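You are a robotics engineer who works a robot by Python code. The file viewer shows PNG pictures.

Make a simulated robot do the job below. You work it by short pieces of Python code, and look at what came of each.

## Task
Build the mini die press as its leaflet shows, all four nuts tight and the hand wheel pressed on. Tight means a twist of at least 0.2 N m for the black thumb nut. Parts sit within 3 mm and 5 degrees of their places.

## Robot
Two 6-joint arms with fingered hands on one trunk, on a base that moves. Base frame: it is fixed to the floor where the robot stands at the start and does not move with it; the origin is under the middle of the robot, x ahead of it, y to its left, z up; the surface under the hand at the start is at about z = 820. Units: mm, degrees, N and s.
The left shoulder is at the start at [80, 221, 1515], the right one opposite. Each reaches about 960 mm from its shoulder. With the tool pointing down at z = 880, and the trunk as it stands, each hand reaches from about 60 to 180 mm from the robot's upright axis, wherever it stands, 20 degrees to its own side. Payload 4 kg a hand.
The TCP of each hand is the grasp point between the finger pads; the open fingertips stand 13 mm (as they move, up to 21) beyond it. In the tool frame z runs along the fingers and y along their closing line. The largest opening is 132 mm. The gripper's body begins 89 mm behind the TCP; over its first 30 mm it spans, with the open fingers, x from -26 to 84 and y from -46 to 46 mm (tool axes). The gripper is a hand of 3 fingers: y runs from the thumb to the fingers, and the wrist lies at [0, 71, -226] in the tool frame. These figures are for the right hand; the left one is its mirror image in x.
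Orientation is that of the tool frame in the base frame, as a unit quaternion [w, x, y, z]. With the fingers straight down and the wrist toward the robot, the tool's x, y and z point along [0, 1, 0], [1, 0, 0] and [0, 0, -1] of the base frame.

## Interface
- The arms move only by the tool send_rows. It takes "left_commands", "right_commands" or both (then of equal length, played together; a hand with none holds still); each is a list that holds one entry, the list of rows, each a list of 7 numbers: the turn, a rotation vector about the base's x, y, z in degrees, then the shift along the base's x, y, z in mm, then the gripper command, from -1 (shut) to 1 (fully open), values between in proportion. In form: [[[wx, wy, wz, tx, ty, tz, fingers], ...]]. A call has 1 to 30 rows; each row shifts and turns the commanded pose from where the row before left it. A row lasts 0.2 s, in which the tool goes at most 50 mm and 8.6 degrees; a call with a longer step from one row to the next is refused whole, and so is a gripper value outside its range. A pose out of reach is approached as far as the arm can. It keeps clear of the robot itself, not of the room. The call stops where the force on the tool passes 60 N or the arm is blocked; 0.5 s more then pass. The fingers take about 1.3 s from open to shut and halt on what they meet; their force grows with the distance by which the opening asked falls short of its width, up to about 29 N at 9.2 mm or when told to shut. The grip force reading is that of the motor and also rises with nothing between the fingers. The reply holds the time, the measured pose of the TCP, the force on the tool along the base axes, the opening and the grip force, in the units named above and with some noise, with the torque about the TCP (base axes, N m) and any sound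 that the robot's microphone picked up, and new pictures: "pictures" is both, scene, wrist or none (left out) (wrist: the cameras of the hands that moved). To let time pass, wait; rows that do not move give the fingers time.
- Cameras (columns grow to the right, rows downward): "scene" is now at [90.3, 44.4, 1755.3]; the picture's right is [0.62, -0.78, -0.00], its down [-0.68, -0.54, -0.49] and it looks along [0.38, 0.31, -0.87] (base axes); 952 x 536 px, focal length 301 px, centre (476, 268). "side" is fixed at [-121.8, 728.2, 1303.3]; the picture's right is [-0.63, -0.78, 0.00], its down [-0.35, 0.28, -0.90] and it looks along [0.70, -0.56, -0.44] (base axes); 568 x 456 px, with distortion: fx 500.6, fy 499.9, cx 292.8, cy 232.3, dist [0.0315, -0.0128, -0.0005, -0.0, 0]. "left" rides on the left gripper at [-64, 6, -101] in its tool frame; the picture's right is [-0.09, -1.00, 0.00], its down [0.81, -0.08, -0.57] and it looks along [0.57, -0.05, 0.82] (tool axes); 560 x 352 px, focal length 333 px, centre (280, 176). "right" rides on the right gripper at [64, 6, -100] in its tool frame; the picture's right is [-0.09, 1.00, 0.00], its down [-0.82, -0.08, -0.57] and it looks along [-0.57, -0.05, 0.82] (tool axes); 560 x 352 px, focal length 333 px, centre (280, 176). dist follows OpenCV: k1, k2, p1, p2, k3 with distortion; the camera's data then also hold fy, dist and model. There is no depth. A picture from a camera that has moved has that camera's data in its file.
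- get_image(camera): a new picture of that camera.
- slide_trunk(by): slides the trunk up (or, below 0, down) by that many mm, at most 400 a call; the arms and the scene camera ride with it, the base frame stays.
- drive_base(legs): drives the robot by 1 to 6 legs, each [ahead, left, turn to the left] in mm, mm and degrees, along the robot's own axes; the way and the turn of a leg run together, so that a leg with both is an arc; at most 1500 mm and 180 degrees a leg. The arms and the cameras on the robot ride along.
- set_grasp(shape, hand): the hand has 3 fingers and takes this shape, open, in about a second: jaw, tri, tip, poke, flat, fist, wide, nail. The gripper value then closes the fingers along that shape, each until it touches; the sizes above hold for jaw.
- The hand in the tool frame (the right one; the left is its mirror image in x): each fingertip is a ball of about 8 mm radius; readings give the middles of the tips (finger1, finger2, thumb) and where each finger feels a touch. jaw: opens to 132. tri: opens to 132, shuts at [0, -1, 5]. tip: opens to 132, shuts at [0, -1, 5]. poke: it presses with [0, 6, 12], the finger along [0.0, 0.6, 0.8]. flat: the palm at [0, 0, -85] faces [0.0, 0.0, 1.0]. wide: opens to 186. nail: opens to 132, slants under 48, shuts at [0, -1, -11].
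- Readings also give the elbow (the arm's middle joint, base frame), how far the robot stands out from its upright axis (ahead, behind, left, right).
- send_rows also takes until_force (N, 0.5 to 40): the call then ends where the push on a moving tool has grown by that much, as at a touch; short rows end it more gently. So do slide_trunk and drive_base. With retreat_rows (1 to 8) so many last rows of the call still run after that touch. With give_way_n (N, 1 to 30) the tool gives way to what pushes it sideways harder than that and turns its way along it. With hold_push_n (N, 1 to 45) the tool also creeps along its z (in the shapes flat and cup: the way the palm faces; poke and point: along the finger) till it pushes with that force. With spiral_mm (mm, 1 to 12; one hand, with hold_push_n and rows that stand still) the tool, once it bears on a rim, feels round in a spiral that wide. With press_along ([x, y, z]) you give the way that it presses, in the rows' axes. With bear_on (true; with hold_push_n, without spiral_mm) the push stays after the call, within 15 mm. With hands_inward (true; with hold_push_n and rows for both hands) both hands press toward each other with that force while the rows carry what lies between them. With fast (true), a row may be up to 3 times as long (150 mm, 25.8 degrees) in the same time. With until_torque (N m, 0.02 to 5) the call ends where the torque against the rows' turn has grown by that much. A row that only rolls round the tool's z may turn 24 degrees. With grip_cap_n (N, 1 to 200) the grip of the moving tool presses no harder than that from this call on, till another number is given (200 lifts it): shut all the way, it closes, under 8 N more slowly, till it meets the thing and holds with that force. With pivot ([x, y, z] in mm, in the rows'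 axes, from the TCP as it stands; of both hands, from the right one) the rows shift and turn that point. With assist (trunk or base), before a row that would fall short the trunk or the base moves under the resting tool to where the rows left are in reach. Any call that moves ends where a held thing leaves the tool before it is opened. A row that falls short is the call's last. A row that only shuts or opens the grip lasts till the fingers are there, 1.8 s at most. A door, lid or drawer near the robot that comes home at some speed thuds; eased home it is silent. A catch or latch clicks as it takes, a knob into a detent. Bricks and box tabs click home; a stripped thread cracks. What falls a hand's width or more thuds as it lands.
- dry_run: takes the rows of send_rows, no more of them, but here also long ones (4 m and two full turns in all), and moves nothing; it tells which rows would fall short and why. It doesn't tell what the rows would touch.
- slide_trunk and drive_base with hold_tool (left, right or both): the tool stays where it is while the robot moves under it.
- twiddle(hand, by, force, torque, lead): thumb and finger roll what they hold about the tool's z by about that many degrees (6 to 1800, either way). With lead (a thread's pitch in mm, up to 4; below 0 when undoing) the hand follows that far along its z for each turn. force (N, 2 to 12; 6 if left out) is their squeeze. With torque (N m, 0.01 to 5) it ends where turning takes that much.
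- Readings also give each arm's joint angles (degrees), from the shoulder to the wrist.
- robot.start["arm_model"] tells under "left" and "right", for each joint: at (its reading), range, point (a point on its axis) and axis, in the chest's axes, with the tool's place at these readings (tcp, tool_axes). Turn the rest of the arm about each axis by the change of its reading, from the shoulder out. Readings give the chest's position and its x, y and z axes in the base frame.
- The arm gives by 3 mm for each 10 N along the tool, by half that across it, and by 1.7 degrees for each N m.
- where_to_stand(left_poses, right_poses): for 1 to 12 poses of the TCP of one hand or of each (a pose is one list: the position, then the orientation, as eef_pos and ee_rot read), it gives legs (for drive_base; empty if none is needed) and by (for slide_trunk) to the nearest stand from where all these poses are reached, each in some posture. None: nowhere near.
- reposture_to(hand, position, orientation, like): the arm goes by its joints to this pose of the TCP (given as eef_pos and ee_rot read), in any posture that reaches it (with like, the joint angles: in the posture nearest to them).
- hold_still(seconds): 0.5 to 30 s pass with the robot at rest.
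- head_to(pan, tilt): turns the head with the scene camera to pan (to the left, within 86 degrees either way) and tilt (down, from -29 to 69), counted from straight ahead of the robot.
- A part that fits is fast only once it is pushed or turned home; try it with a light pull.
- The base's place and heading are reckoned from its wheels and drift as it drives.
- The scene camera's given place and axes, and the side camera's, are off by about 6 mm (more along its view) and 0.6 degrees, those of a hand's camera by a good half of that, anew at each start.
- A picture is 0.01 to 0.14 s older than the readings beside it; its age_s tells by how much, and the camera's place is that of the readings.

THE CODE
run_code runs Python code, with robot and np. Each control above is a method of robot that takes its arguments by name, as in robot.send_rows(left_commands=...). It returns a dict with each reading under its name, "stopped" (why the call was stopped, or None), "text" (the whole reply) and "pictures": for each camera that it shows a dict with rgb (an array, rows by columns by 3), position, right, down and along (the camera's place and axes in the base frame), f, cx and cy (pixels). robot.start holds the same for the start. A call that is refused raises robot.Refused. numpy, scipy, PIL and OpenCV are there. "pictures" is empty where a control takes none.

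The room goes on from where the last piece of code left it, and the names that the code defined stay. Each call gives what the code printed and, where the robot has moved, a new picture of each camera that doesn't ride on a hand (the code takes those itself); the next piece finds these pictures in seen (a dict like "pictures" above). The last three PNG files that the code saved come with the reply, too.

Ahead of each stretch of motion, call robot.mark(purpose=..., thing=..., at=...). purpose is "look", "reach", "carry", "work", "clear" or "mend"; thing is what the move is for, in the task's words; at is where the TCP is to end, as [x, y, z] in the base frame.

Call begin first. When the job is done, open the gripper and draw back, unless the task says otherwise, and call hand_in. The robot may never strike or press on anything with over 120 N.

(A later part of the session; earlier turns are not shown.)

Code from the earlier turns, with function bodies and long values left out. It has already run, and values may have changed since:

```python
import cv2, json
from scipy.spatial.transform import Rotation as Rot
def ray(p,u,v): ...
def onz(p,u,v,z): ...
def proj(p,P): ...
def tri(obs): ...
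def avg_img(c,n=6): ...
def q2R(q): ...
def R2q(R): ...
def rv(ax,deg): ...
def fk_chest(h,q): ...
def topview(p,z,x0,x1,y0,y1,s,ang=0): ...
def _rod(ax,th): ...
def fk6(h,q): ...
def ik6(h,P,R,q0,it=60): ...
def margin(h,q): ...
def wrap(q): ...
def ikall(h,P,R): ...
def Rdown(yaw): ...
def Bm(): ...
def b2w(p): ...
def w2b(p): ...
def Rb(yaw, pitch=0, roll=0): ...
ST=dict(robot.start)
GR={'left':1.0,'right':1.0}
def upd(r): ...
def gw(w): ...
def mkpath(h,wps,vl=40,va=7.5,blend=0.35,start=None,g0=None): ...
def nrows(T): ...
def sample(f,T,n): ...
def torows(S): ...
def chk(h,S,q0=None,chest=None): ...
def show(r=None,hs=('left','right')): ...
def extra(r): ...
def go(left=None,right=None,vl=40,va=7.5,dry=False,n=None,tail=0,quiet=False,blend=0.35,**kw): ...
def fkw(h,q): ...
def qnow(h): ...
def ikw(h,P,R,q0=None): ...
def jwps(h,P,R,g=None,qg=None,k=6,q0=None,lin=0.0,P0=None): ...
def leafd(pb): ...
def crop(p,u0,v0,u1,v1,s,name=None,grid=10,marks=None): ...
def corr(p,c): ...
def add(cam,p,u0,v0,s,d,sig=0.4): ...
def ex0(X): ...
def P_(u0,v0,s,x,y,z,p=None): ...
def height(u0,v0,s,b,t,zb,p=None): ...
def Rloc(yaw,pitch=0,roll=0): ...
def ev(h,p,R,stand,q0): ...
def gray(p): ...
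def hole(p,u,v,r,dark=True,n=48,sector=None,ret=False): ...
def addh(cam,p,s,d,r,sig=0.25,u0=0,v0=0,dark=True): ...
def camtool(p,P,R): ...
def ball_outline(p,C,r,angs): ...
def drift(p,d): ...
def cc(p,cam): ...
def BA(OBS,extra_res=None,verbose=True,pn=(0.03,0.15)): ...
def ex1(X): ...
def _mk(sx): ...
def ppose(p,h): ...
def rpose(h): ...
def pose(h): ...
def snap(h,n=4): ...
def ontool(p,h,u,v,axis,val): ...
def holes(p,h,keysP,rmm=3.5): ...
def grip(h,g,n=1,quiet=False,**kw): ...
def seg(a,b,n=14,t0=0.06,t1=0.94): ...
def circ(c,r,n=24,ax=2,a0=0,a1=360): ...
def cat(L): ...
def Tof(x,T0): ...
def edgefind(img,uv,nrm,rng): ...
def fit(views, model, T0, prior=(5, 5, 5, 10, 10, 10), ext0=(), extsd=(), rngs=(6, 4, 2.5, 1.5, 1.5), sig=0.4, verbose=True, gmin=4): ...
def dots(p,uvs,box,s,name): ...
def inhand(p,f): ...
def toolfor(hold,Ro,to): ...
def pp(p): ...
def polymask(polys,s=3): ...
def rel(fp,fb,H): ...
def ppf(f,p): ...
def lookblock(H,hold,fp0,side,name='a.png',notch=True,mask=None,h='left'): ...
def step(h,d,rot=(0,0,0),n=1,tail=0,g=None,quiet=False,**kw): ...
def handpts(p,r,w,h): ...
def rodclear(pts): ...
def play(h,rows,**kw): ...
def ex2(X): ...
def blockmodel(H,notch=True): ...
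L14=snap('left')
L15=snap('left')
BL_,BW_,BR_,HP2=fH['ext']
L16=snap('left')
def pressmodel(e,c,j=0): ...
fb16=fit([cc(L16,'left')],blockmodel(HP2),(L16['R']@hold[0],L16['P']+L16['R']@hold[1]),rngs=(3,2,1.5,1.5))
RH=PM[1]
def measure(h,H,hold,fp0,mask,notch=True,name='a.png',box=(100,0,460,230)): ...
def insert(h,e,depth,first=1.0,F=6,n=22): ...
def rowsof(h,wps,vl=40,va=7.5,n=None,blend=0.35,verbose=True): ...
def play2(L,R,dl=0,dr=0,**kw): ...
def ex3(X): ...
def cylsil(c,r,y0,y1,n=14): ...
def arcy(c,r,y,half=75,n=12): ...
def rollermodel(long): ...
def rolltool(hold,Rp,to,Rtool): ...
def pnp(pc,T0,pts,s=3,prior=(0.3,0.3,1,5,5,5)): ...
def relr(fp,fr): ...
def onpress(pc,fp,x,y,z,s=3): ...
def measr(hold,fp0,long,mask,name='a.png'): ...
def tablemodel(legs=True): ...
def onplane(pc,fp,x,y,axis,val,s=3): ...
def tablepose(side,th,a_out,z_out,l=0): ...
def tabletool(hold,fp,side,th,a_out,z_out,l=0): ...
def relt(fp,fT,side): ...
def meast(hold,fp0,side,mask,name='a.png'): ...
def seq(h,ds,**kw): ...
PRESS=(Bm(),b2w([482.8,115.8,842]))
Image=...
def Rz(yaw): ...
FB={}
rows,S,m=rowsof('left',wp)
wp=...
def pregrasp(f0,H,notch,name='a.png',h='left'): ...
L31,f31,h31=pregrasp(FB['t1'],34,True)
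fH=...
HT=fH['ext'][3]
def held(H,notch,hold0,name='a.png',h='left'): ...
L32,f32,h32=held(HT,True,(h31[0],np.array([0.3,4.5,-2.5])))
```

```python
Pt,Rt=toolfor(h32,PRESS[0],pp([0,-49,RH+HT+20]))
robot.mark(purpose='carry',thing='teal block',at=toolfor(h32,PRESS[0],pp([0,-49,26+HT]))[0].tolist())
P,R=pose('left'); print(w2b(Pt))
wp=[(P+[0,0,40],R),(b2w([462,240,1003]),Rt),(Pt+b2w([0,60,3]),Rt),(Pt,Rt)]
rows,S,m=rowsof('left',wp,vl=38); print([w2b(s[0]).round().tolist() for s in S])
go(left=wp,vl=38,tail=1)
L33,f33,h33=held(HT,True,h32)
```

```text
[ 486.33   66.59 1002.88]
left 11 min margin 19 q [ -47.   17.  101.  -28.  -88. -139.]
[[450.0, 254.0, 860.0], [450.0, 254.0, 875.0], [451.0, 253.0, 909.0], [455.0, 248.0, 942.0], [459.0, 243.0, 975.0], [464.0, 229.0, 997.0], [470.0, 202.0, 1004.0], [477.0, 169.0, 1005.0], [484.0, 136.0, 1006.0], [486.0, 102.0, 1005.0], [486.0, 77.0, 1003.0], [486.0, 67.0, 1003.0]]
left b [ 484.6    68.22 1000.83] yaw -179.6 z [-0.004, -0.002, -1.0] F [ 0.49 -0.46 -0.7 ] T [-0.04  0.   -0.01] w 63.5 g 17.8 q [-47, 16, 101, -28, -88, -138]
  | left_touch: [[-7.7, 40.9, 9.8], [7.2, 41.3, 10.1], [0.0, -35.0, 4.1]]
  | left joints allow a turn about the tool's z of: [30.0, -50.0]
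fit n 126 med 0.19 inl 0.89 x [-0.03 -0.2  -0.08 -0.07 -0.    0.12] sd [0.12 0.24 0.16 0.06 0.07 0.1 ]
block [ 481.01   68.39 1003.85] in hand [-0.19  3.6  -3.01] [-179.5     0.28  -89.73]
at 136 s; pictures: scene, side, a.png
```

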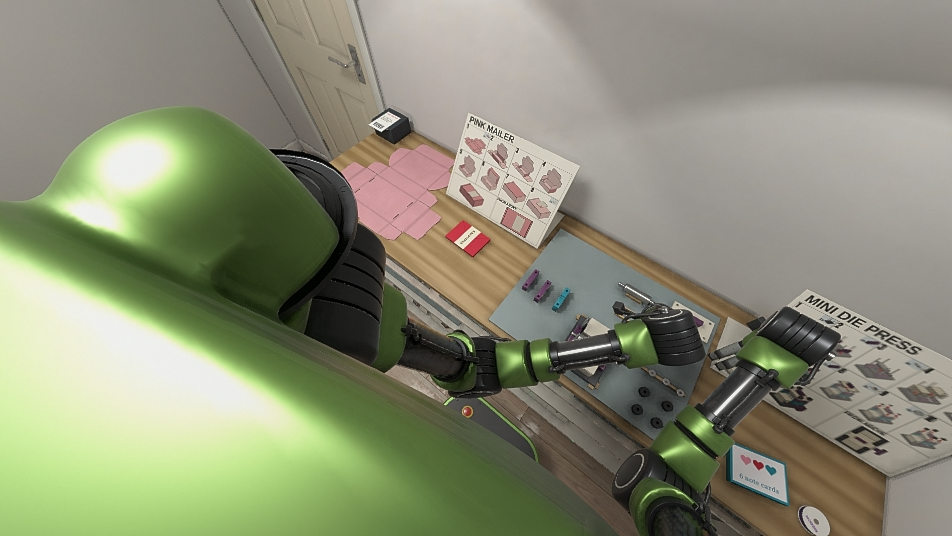

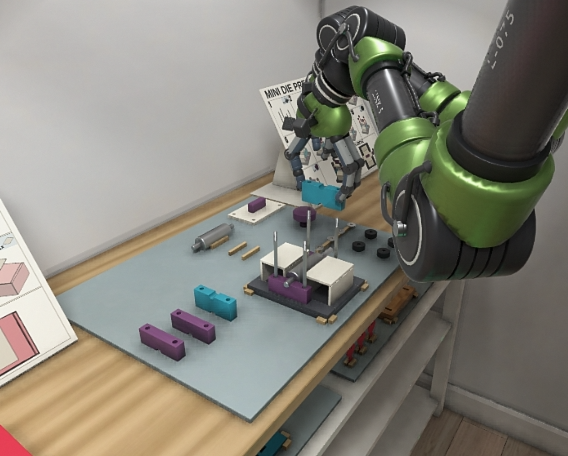

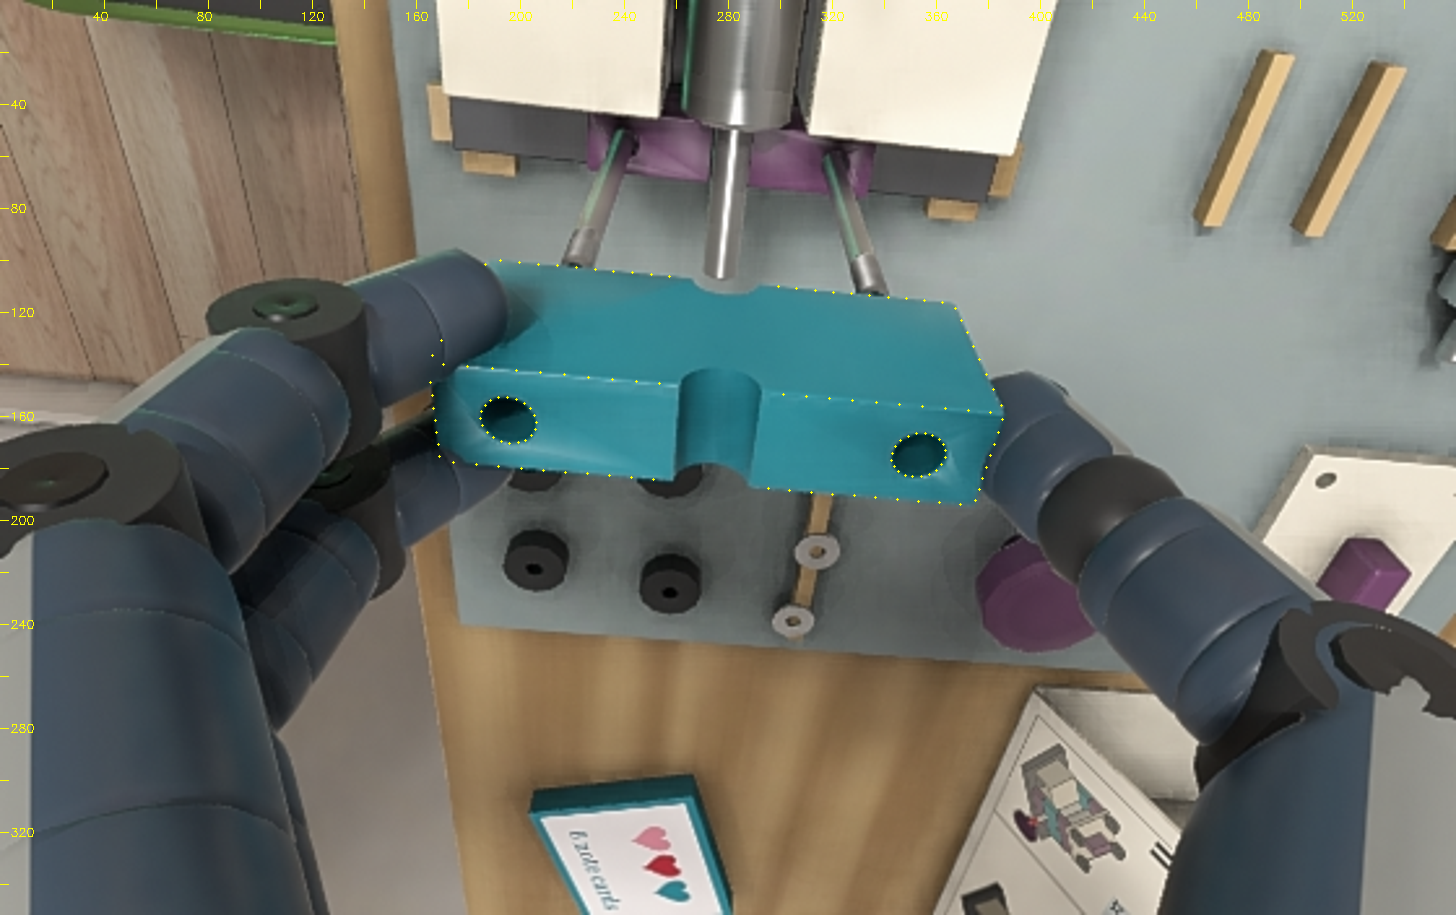

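```python
pressmodel.pockets=False; pressmodel.base=True; pressmodel.z0={1:42,-1:30}
MT1=polymask([[(0,200),(470,240),(1000,295),(1456,330),(1456,915),(0,915)],[(440,0),(1050,0),(1020,152),(875,150),(875,200),(855,200),(840,140),(820,140),(830,200),(760,200),(755,280),(700,280),(690,190),(632,180),(645,120),(615,120),(585,180),(585,112),(440,95)]],s=2.6)
fp0={'R':PRESS[0],'t':PRESS[1]}
pc=cc(L33,'left'); pc['mask']=MT1
fp33=fit([pc],pressmodel,(fp0['R'],fp0['t']),prior=(0.2,0.2,0.4,2,2,2),rngs=(4,2.5,1.5,1.5))
print(w2b(fp33['t'])); rel(fp33,f33,HT)
dots(L33,fp33['uv']+f33['uv'],(150,0,420,140),5.5,'a.png')
```

```text
fit n 60 med 0.2 inl 0.77 x [-0.27  0.04  0.08 -0.83  0.07 -0.61] sd [0.15 0.11 0.14 0.18 0.22 0.4 ]
[481.97 115.87 841.39]
rel top [ -1.13 -48.23 162.23] bottom [ -1.08 -47.86 128.71] rot [ 0.63 -0.09  0.02]
at 136 s; pictures: a.png
```

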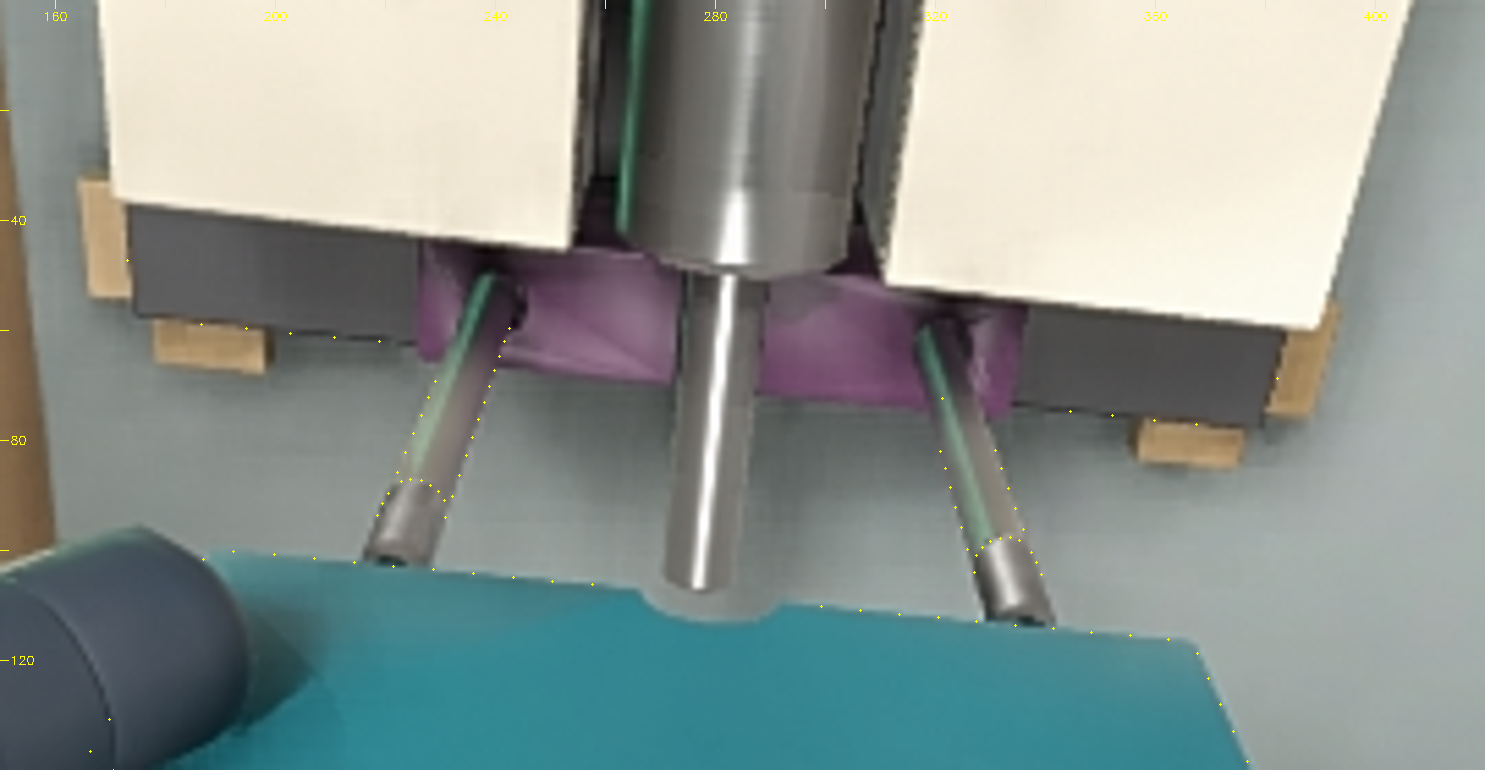

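```python
seq('left',[(1.1,-1.1,-9),(0,0,-5),(0,0,0)])
def blockmask(p,f,H):
    # hide all that lies behind or below the held block, and the tables and roller
    pc=cc(p,'left'); c=np.array([[x,y,z] for x in(-38,38) for y in(-8,8) for z in(0,-H)],float)@f['R'].T+f['t']
    m=np.zeros((352,560),np.uint8); cv2.fillConvexPoly(m,cv2.convexHull(proj(pc,c).round().astype(np.int32)),1); return m
def boxmask(pc,fp,lo,hi,m):
    c=np.array([[x,y,z] for x in(lo[0],hi[0]) for y in(lo[1],hi[1]) for z in(lo[2],hi[2])],float)@fp['R'].T+fp['t']
    z=(c-pc['position'])@pc['along']
    if z.min()>5: cv2.fillConvexPoly(m,cv2.convexHull(proj(pc,c).round().astype(np.int32)),1)
    return m
def occl(c,P,boxes):
    # which model points are hidden from camera c by the boxes (press frame)
    hid=np.zeros(len(P),bool); d=c-P; d=np.where(np.abs(d)<1e-9,1e-9,d)
    for lo,hi in boxes:
        t0=(np.array(lo)-P)/d; t1=(np.array(hi)-P)/d; a=np.minimum(t0,t1).max(1); b=np.maximum(t0,t1).min(1)
        hid|=(a<b)&(b>0)&(a<1)
    return hid
BOX=[((17,-39.5,0.5),(71,39.5,40.5)),((-71,-39.5,0.5),(-17,39.5,40.5)),((-14.5,-41,11),(14.5,41,40.5)),((-5.5,-85,20),(5.5,60,31.5)),((-38.5,-57.5,0.5),(38.5,-40.5,26.5)),((-38.5,40.5,0.5),(38.5,57.5,26.5))]
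def pressvis(c0,boxes=None):
    P,D=pressmodel((),c0); k=~occl(c0,P,BOX if boxes is None else boxes)
    return lambda e,c,j=0:(P[k],D[k])
FING=polymask([[(0,440),(110,300),(300,270),(470,245),(520,310),(510,490),(290,720),(200,915),(0,915)],[(985,380),(1050,365),(1200,490),(1456,620),(1456,915),(1130,915),(1180,720),(990,490)]],s=2.6)
def measb(H,hold,fp0,notch=True,name='a.png',box=(100,0,460,260)):
    p=snap('left'); pc=cc(p,'left')
    fb=fit([pc],blockmodel(H,notch),(p['R']@hold[0],p['P']+p['R']@hold[1]),prior=(1,1,1,2,2,2),rngs=(3,2,1.5,1.5))
    pc['mask']=FING|(cv2.dilate(blockmask(p,fb,H),np.ones((5,5),np.uint8))>0)
    fp=fit([pc],pressvis(fp0['R'].T@(pc['position']-fp0['t'])),(fp0['R'],fp0['t']),prior=(0.2,0.2,0.4,2,2,2),rngs=(4,2.5,1.5,1.5))
    print('press',w2b(fp['t'])); R,t=rel(fp,fb,H)
    dots(p,fp['uv']+fb['uv'],box,4,name)
    return p,fp,fb,t+R@[0,0,-H],Rot.from_matrix(R).as_rotvec(degrees=True)
pressmodel.z0={1:30,-1:30}
L34,fp34,fb34,bot,rot=measb(HT,h33,fp33)
```

```text
left b [486.11  65.25 987.66] yaw -179.6 z [-0.005, -0.004, -1.0] F [ 0.24 -0.59 -0.5 ] T [0.   0.   0.02] w 63.5 g 18.3 q [-47, 16, 99, -28, -86, -138]
  | left_touch: [[-8.2, 41.0, 10.1], [6.7, 41.4, 10.1], [0.0, -35.0, 3.4]]
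  | left joints allow a turn about the tool's z of: [30.0, -50.0]
fit n 125 med 0.19 inl 0.88 x [-0.03  0.05 -0.01  0.01  0.   -0.03] sd [0.12 0.24 0.15 0.06 0.07 0.1 ]
fit n 69 med 0.22 inl 0.8 x [-0.16  0.   -0.04  0.3  -1.4   1.17] sd [0.1  0.1  0.11 0.15 0.14 0.34]
press [482.27 114.47 842.57]
rel top [  0.14 -50.13 147.71] bottom [  0.15 -49.76 114.19] rot [ 0.64 -0.01  0.04]
at 137 s; pictures: scene, side, a.png
```

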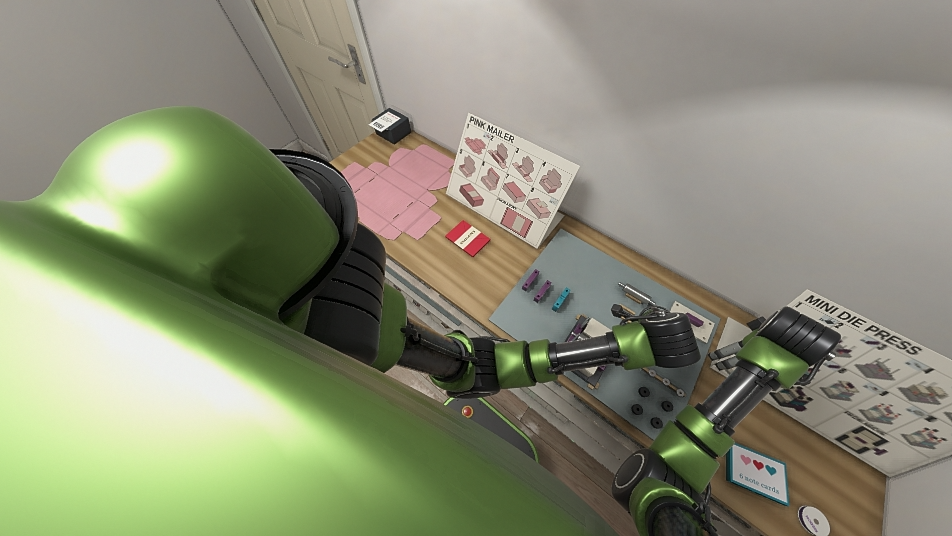

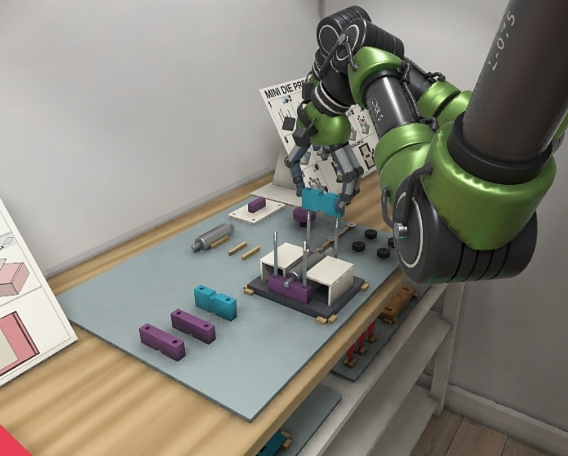

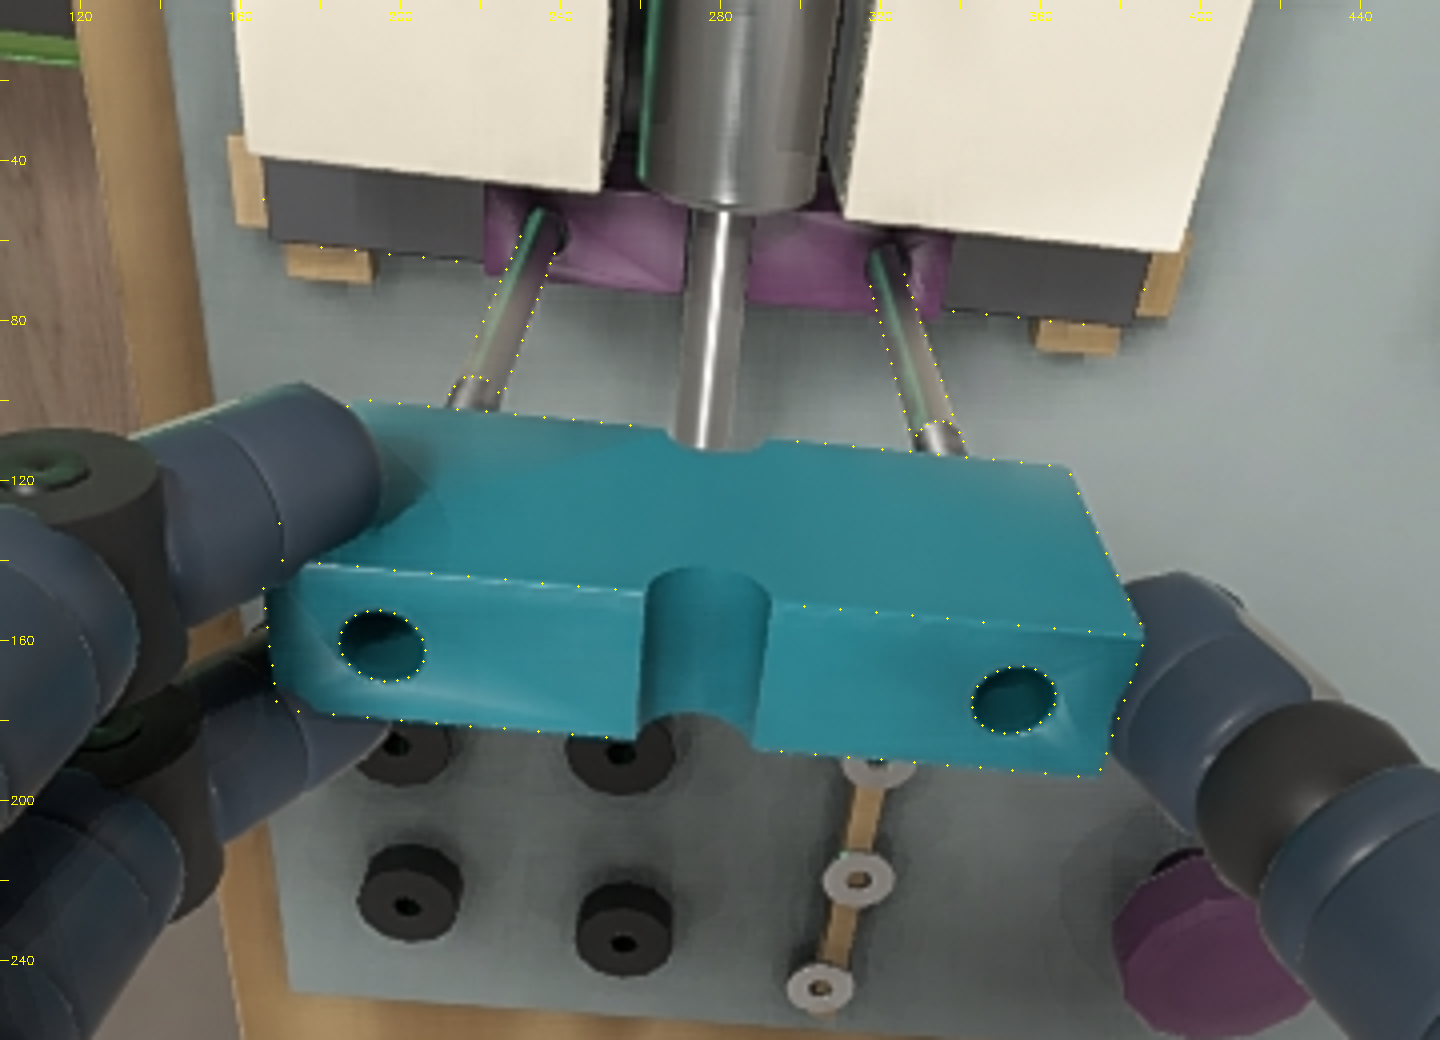

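```python
r=insert('left',(-0.15,0.85),bot[2]-26+3,first=1.5,F=6,n=18)
L35,fp35,fb35,bot,rot=measb(HT,inhand(L34,fb34),fp34)
```

```text
STOPPED: stopped in row 10 (left hand): the force on the tool changed by as much as was asked; the commanded pose now lies on the row's line, as far along as the tool got
left b [487.67  67.22 967.25] yaw -179.7 z [-0.007, -0.003, -1.0] F [-1.01  1.54 -0.5 ] T [-0.04  0.01 -0.02] w 63.5 g 18.2 q [-47, 15, 96, -28, -83, -136]
  | left_touch: [[-8.5, 40.8, 9.6], [6.5, 40.4, 10.2], [0.5, -34.2, 3.7]]
  | left joints allow a turn about the tool's z of: [30.0, -60.0]
  | stopped in row 10 (left hand): the force on the tool changed by as much as was asked; the commanded pose now lies on the row's line, as far along as the tool got
fit n 126 med 0.19 inl 0.9 x [ 0.39  0.31 -0.   -0.48  0.01  0.56] sd [0.14 0.22 0.15 0.06 0.07 0.09]
fit n 46 med 0.19 inl 0.85 x [-0.19  0.02 -0.16  0.49  2.29 -0.73] sd [0.23 0.12 0.11 0.14 0.21 0.77]
press [482.76 116.76 841.83]
rel top [  0.83 -50.72 128.45] bottom [  0.59 -49.96  94.94] rot [1.3  0.41 0.1 ]
at 139 s; pictures: scene, side, a.png
```

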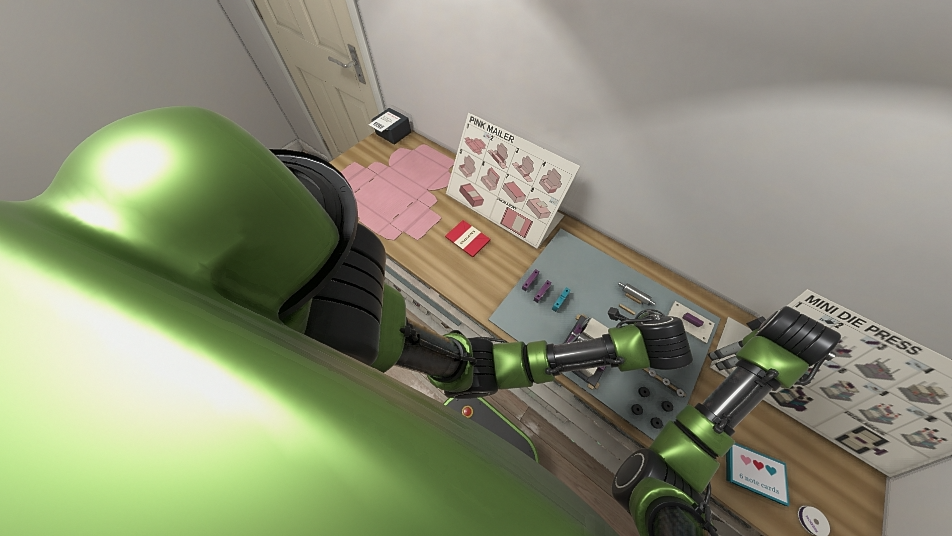

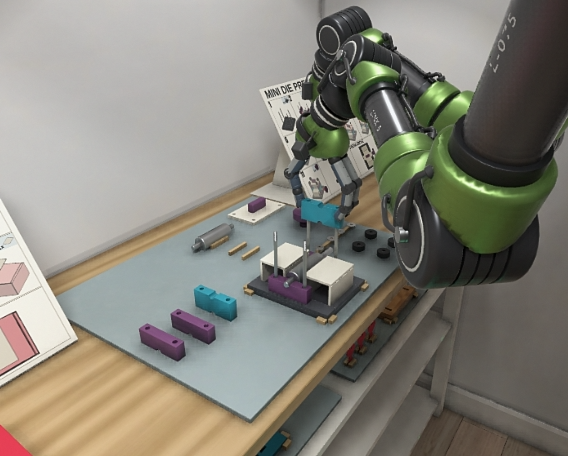

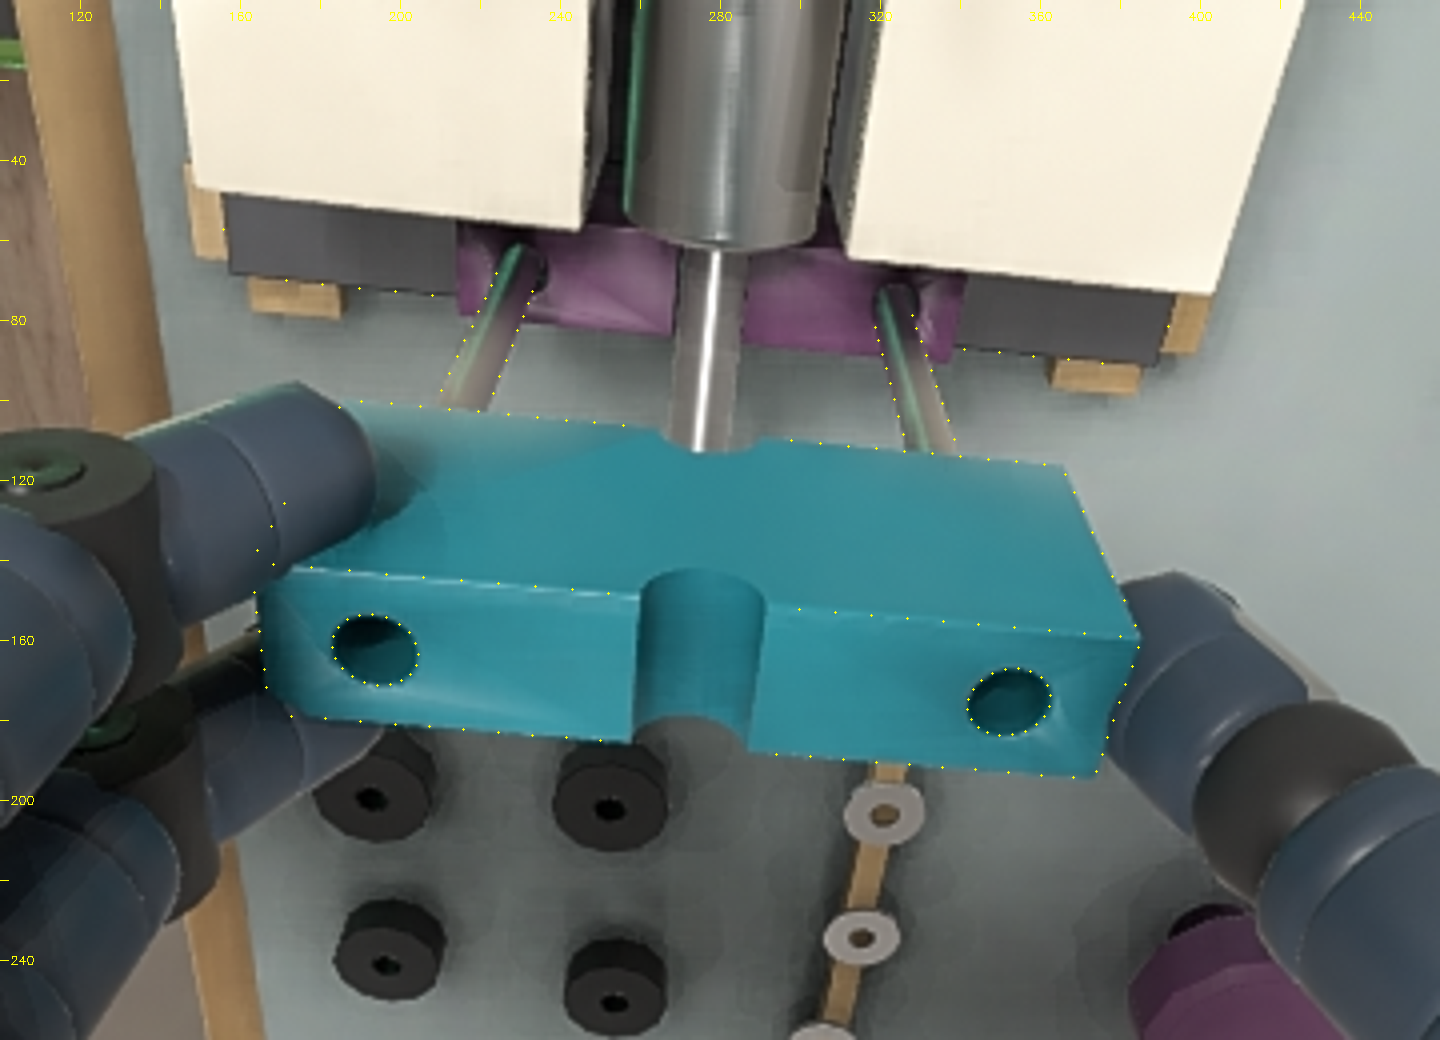

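```python
g=GR['left']
rows=[[*map(float,b2w([-0.6,0,0])),*map(float,b2w([-0.9,1.1,-1])),g]]+[[0,0,0,0,0,-3.55,g]]*20
r=play('left',rows,until_force=8); show(r,['left']); extra(r)
L35,fp35,fb35,bot,rot=measb(HT,inhand(L35,fb35),fp35)
```

```text
left b [486.01  65.29 898.51] yaw -179.7 z [-0.006, -0.016, -1.0] F [1.23 1.72 4.4 ] T [ 0.06  0.16 -0.05] w 63.4 g 18.0 q [-47, 13, 88, -29, -73, -131]
  | left_touch: [[-8.0, 41.0, 9.8], [6.9, 40.5, 10.0], [-0.2, -34.0, 4.0]]
  | left joints allow a turn about the tool's z of: [30.0, -80.0]
fit n 117 med 0.28 inl 0.72 x [-0.14 -0.35 -0.02  0.11 -0.06 -0.1 ] sd [0.17 0.25 0.17 0.06 0.07 0.1 ]
fit n 42 med 0.27 inl 0.76 x [-2.51  0.83  2.48 -3.05 -4.61 -1.85] sd [0.17 0.26 0.34 0.2  0.3  0.14]
press [479.7  112.13 840.03]
rel top [ -0.58 -50.01  59.31] bottom [ -0.06 -48.31  25.83] rot [ 2.93 -0.82 -2.39]
at 144 s; pictures: scene, side, a.png
```

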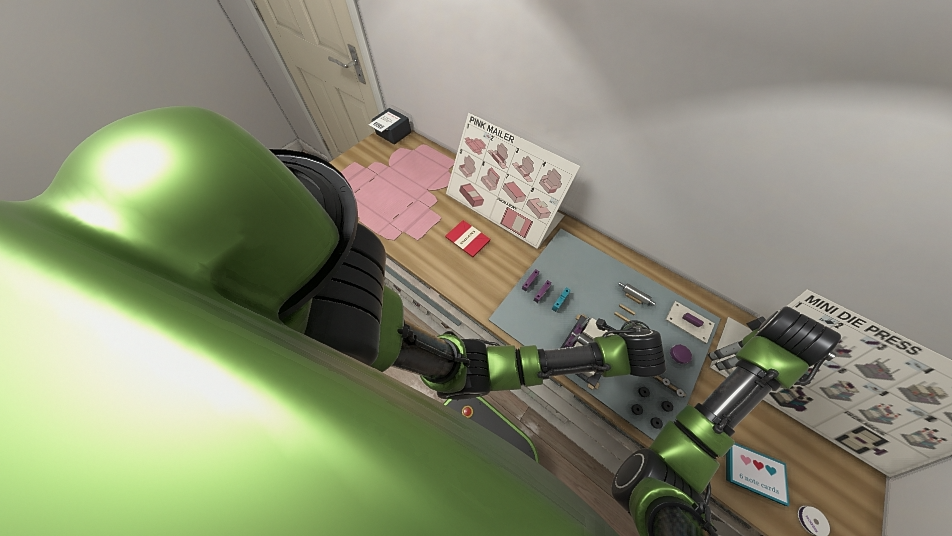

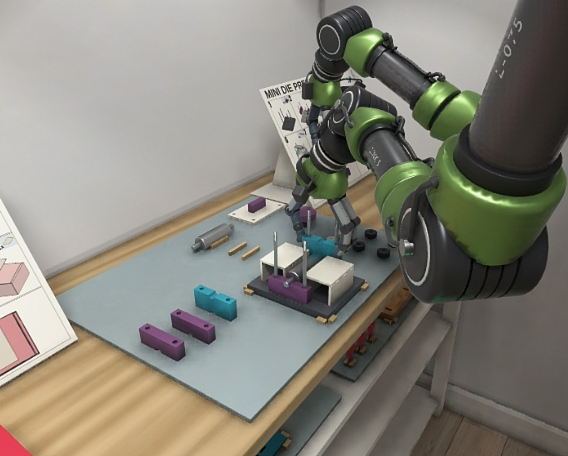

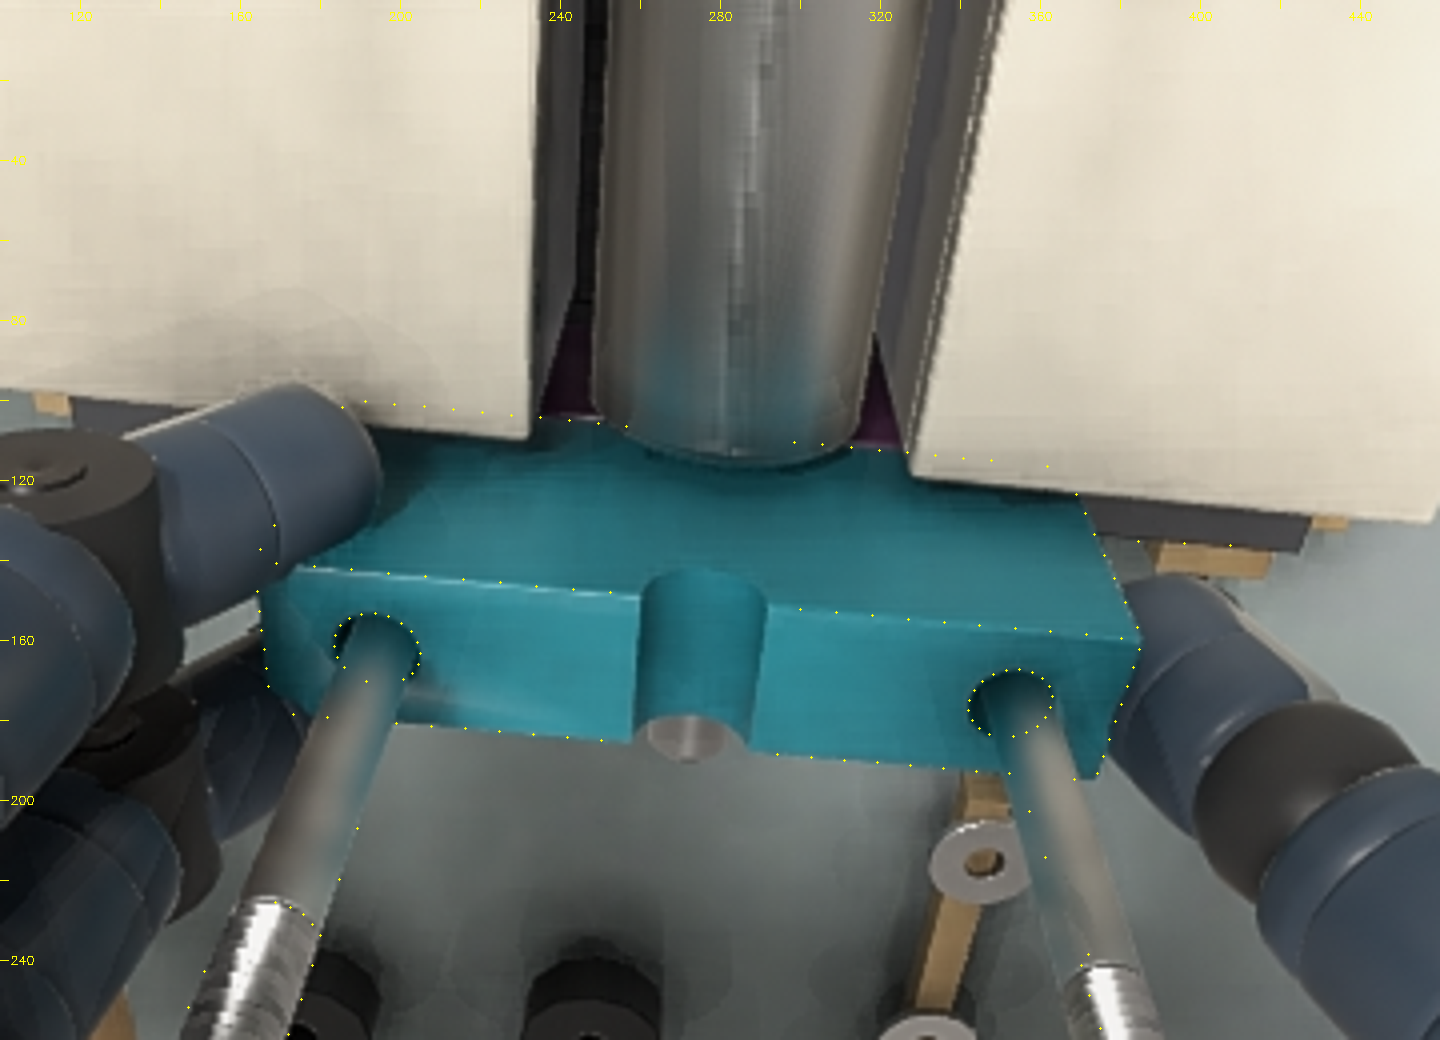

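```python
robot.mark(purpose='clear',thing='teal block',at=b2w([486,66,985]).tolist())
grip('left',gw(92),quiet=True)
P,R=pose('left')
robot.mark(purpose='reach',thing='second teal block',at=b2w([570.4,253,860]).tolist())
wp=[(P+[0,0,92],Rb(180)),(b2w([555,225,992]),Rb(180)),(b2w([570.4,253,945]),Rb(180)),(b2w([570.4,253,884]),Rb(180))]
rows,S,m=rowsof('left',wp); print([w2b(s[0]).round().tolist() for s in S]); print([round(rodclear(handpts(s[0],s[1],92,'left'))) for s in S])
go(left=wp,tail=1)
L36,f36,h36=pregrasp(FB['t2'],HT,True)
```

```text
left 12 min margin 13 q [ -21.    7.   93.  -15.  -63. -156.]
[[487.0, 66.0, 900.0], [487.0, 66.0, 916.0], [487.0, 66.0, 953.0], [490.0, 72.0, 982.0], [500.0, 97.0, 992.0], [515.0, 130.0, 992.0], [529.0, 164.0, 992.0], [543.0, 198.0, 992.0], [557.0, 227.0, 985.0], [567.0, 246.0, 956.0], [570.0, 253.0, 922.0], [570.0, 253.0, 895.0], [570.0, 253.0, 884.0]]
[11, 11, 11, 19, 27, 29, 29, 33, 45, 56, 63, 63, 63]
left b [569.51 256.68 879.46] yaw -179.7 z [-0.002, 0.0, -1.0] F [ 0.19 -0.06 -0.5 ] T [ 0.02  0.01 -0.03] w 90.6 g 0.1 q [-21, 7, 93, -16, -62, -156]
  | left joints allow a turn about the tool's z of: [10.0, -100.0]
fit n 132 med 0.16 inl 0.99 x [-0.08  0.1   0.13 -0.93  1.43  0.39] sd [0.11 0.19 0.11 0.05 0.07 0.11]
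block [566.19 254.42 861.99] in hand [ 2.24  3.31 17.47] [179.88  -0.03 -89.83]
at 149 s; pictures: scene, side, a.png
```

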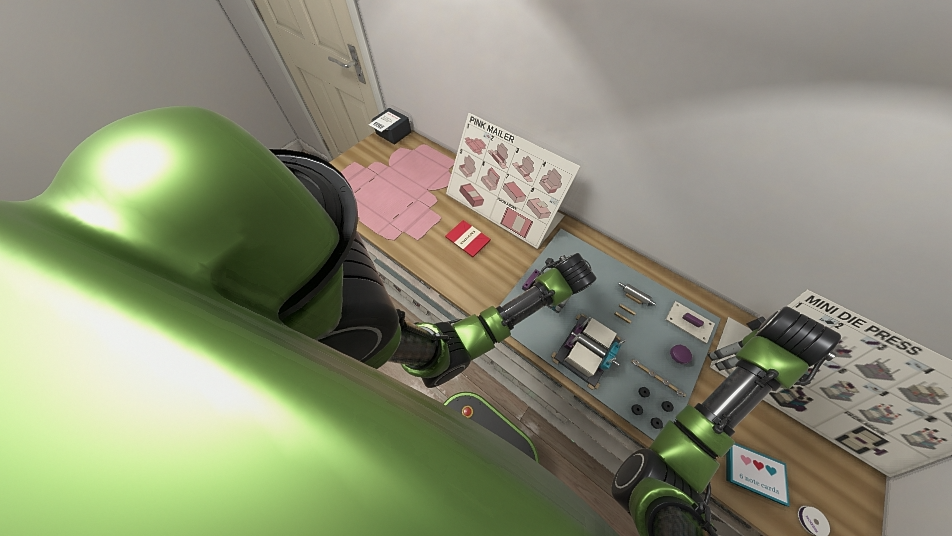

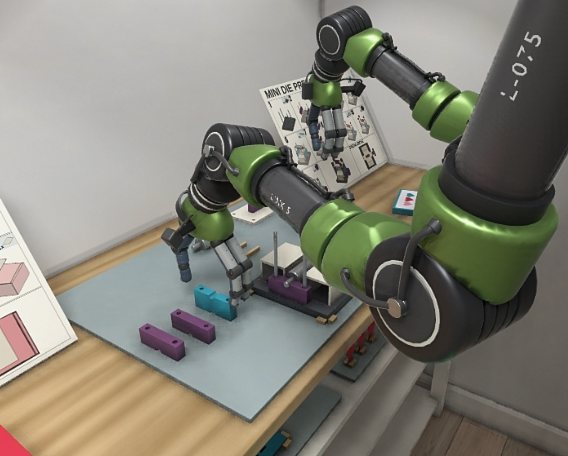

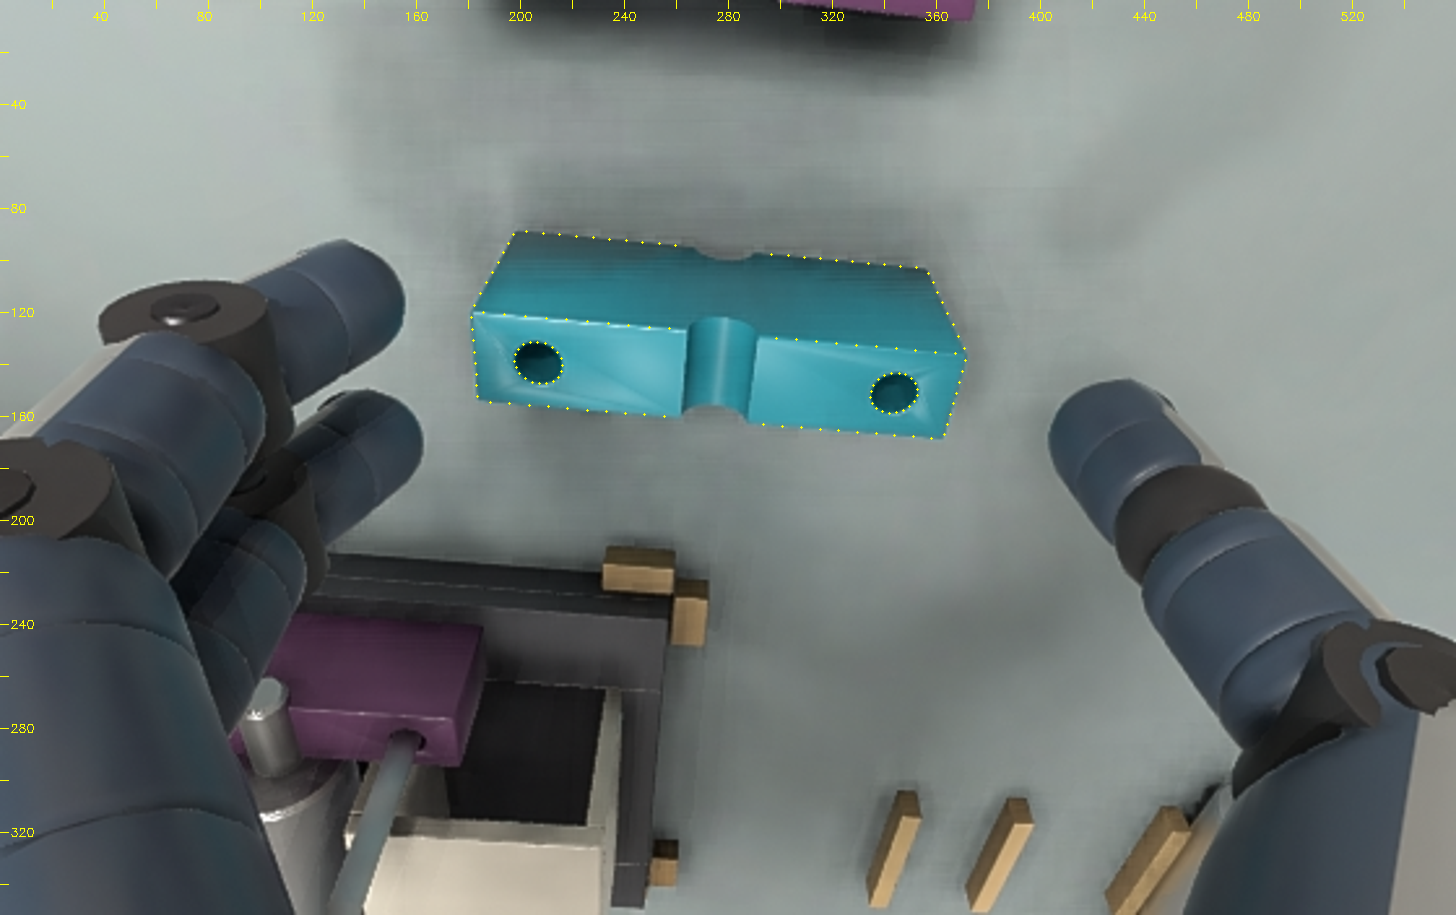

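```python
seq('left',[(0,-2.1,-9),(0,0,-7),(0,0,-3.5)])
grip('left',-1,grip_cap_n=18)
L37,f37,h37=held(HT,True,(h36[0],np.array([0,3.6,-2.5])))
if abs(h37[1][0])<1.6 and ST['left_gripper_width']>55:
    Pt,Rt=toolfor(h37,PRESS[0],pp([0,49,RH+HT+14]))
    robot.mark(purpose='carry',thing='second teal block',at=toolfor(h37,PRESS[0],pp([0,49,26+HT]))[0].tolist())
    P,R=pose('left')
    wp=[(P+[0,0,40],R),(b2w([545,235,1000]),Rt),(Pt+b2w([20,22,4]),Rt),(Pt,Rt)]
    rows,S,m=rowsof('left',wp,vl=36); print([w2b(s[0]).round().tolist() for s in S])
    go(left=wp,vl=36,tail=1)
    BOX[4]=((-38.5,-57.5,0.5),(38.5,-40.5,60.5))
    L38,fp38,fb38,bot,rot=measb(HT,h37,fp0,box=(100,0,460,352))
```

```text
left b [570.05 252.36 861.99] yaw -179.8 z [-0.0, -0.001, -1.0] F [-0.51  0.04  0.4 ] T [-0.02  0.02  0.01] w 90.6 g 0.0 q [-21, 7, 90, -16, -60, -154]
  | left joints allow a turn about the tool's z of: [10.0, -110.0]
left b [570.02 252.37 861.88] yaw -179.8 z [-0.0, -0.001, -1.0] F [0.54 0.78 0.3 ] T [-0.03  0.04  0.01] w 62.5 g 18.3 q [-21, 7, 90, -16, -60, -154]
  | left_touch: [[-8.9, 41.5, 6.5], [7.6, 40.0, 2.4], [-0.1, -34.7, 2.5]]
  | left joints allow a turn about the tool's z of: [10.0, -110.0]
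[[-12.0, 40.7, 4.7], [12.0, 39.3, 4.7], [0.2, -39.9, 2.7]]
fit n 125 med 0.15 inl 0.95 x [ 2.12 -0.56 -0.97 -0.91  0.51 -0.75] sd [0.11 0.2  0.13 0.05 0.07 0.1 ]
block [565.51 252.87 863.63] in hand [-0.51  4.51 -1.75] [-178.      0.52  -88.85]
left 9 min margin 15 q [ -37.    7.  113.  -22.  -86. -146.]
[[570.0, 252.0, 862.0], [570.0, 252.0, 876.0], [568.0, 251.0, 907.0], [561.0, 246.0, 937.0], [554.0, 241.0, 967.0], [545.0, 233.0, 993.0], [528.0, 213.0, 1001.0], [509.0, 189.0, 1002.0], [494.0, 171.0, 999.0], [487.0, 164.0, 998.0]]
left b [487.64 166.15 997.61] yaw -178.8 z [-0.007, -0.03, -1.0] F [ 0.38 -0.11 -1.3 ] T [-0.04 -0.02  0.  ] w 61.6 g 18.0 q [-37, 7, 113, -22, -86, -146]
  | left_touch: [[-9.5, 43.0, 7.6], [7.2, 38.4, 3.1], [0.5, -31.9, 3.1]]
  | left joints allow a turn about the tool's z of: [20.0, -50.0]
fit n 124 med 0.16 inl 0.91 x [-1.19 -0.01 -0.04 -0.43  0.13 -0.1 ] sd [0.11 0.21 0.14 0.05 0.07 0.09]
fit n 169 med 0.26 inl 0.81 x [-0.01 -0.   -0.09  0.14  0.32  0.9 ] sd [0.08 0.06 0.05 0.09 0.11 0.14]
press [482.94 116.12 842.9 ]
rel top [ -0.32  50.59 156.4 ] bottom [ -0.26  50.06 122.88] rot [-0.89 -0.1   0.13]
at 154 s; pictures: scene, side, a.png
```

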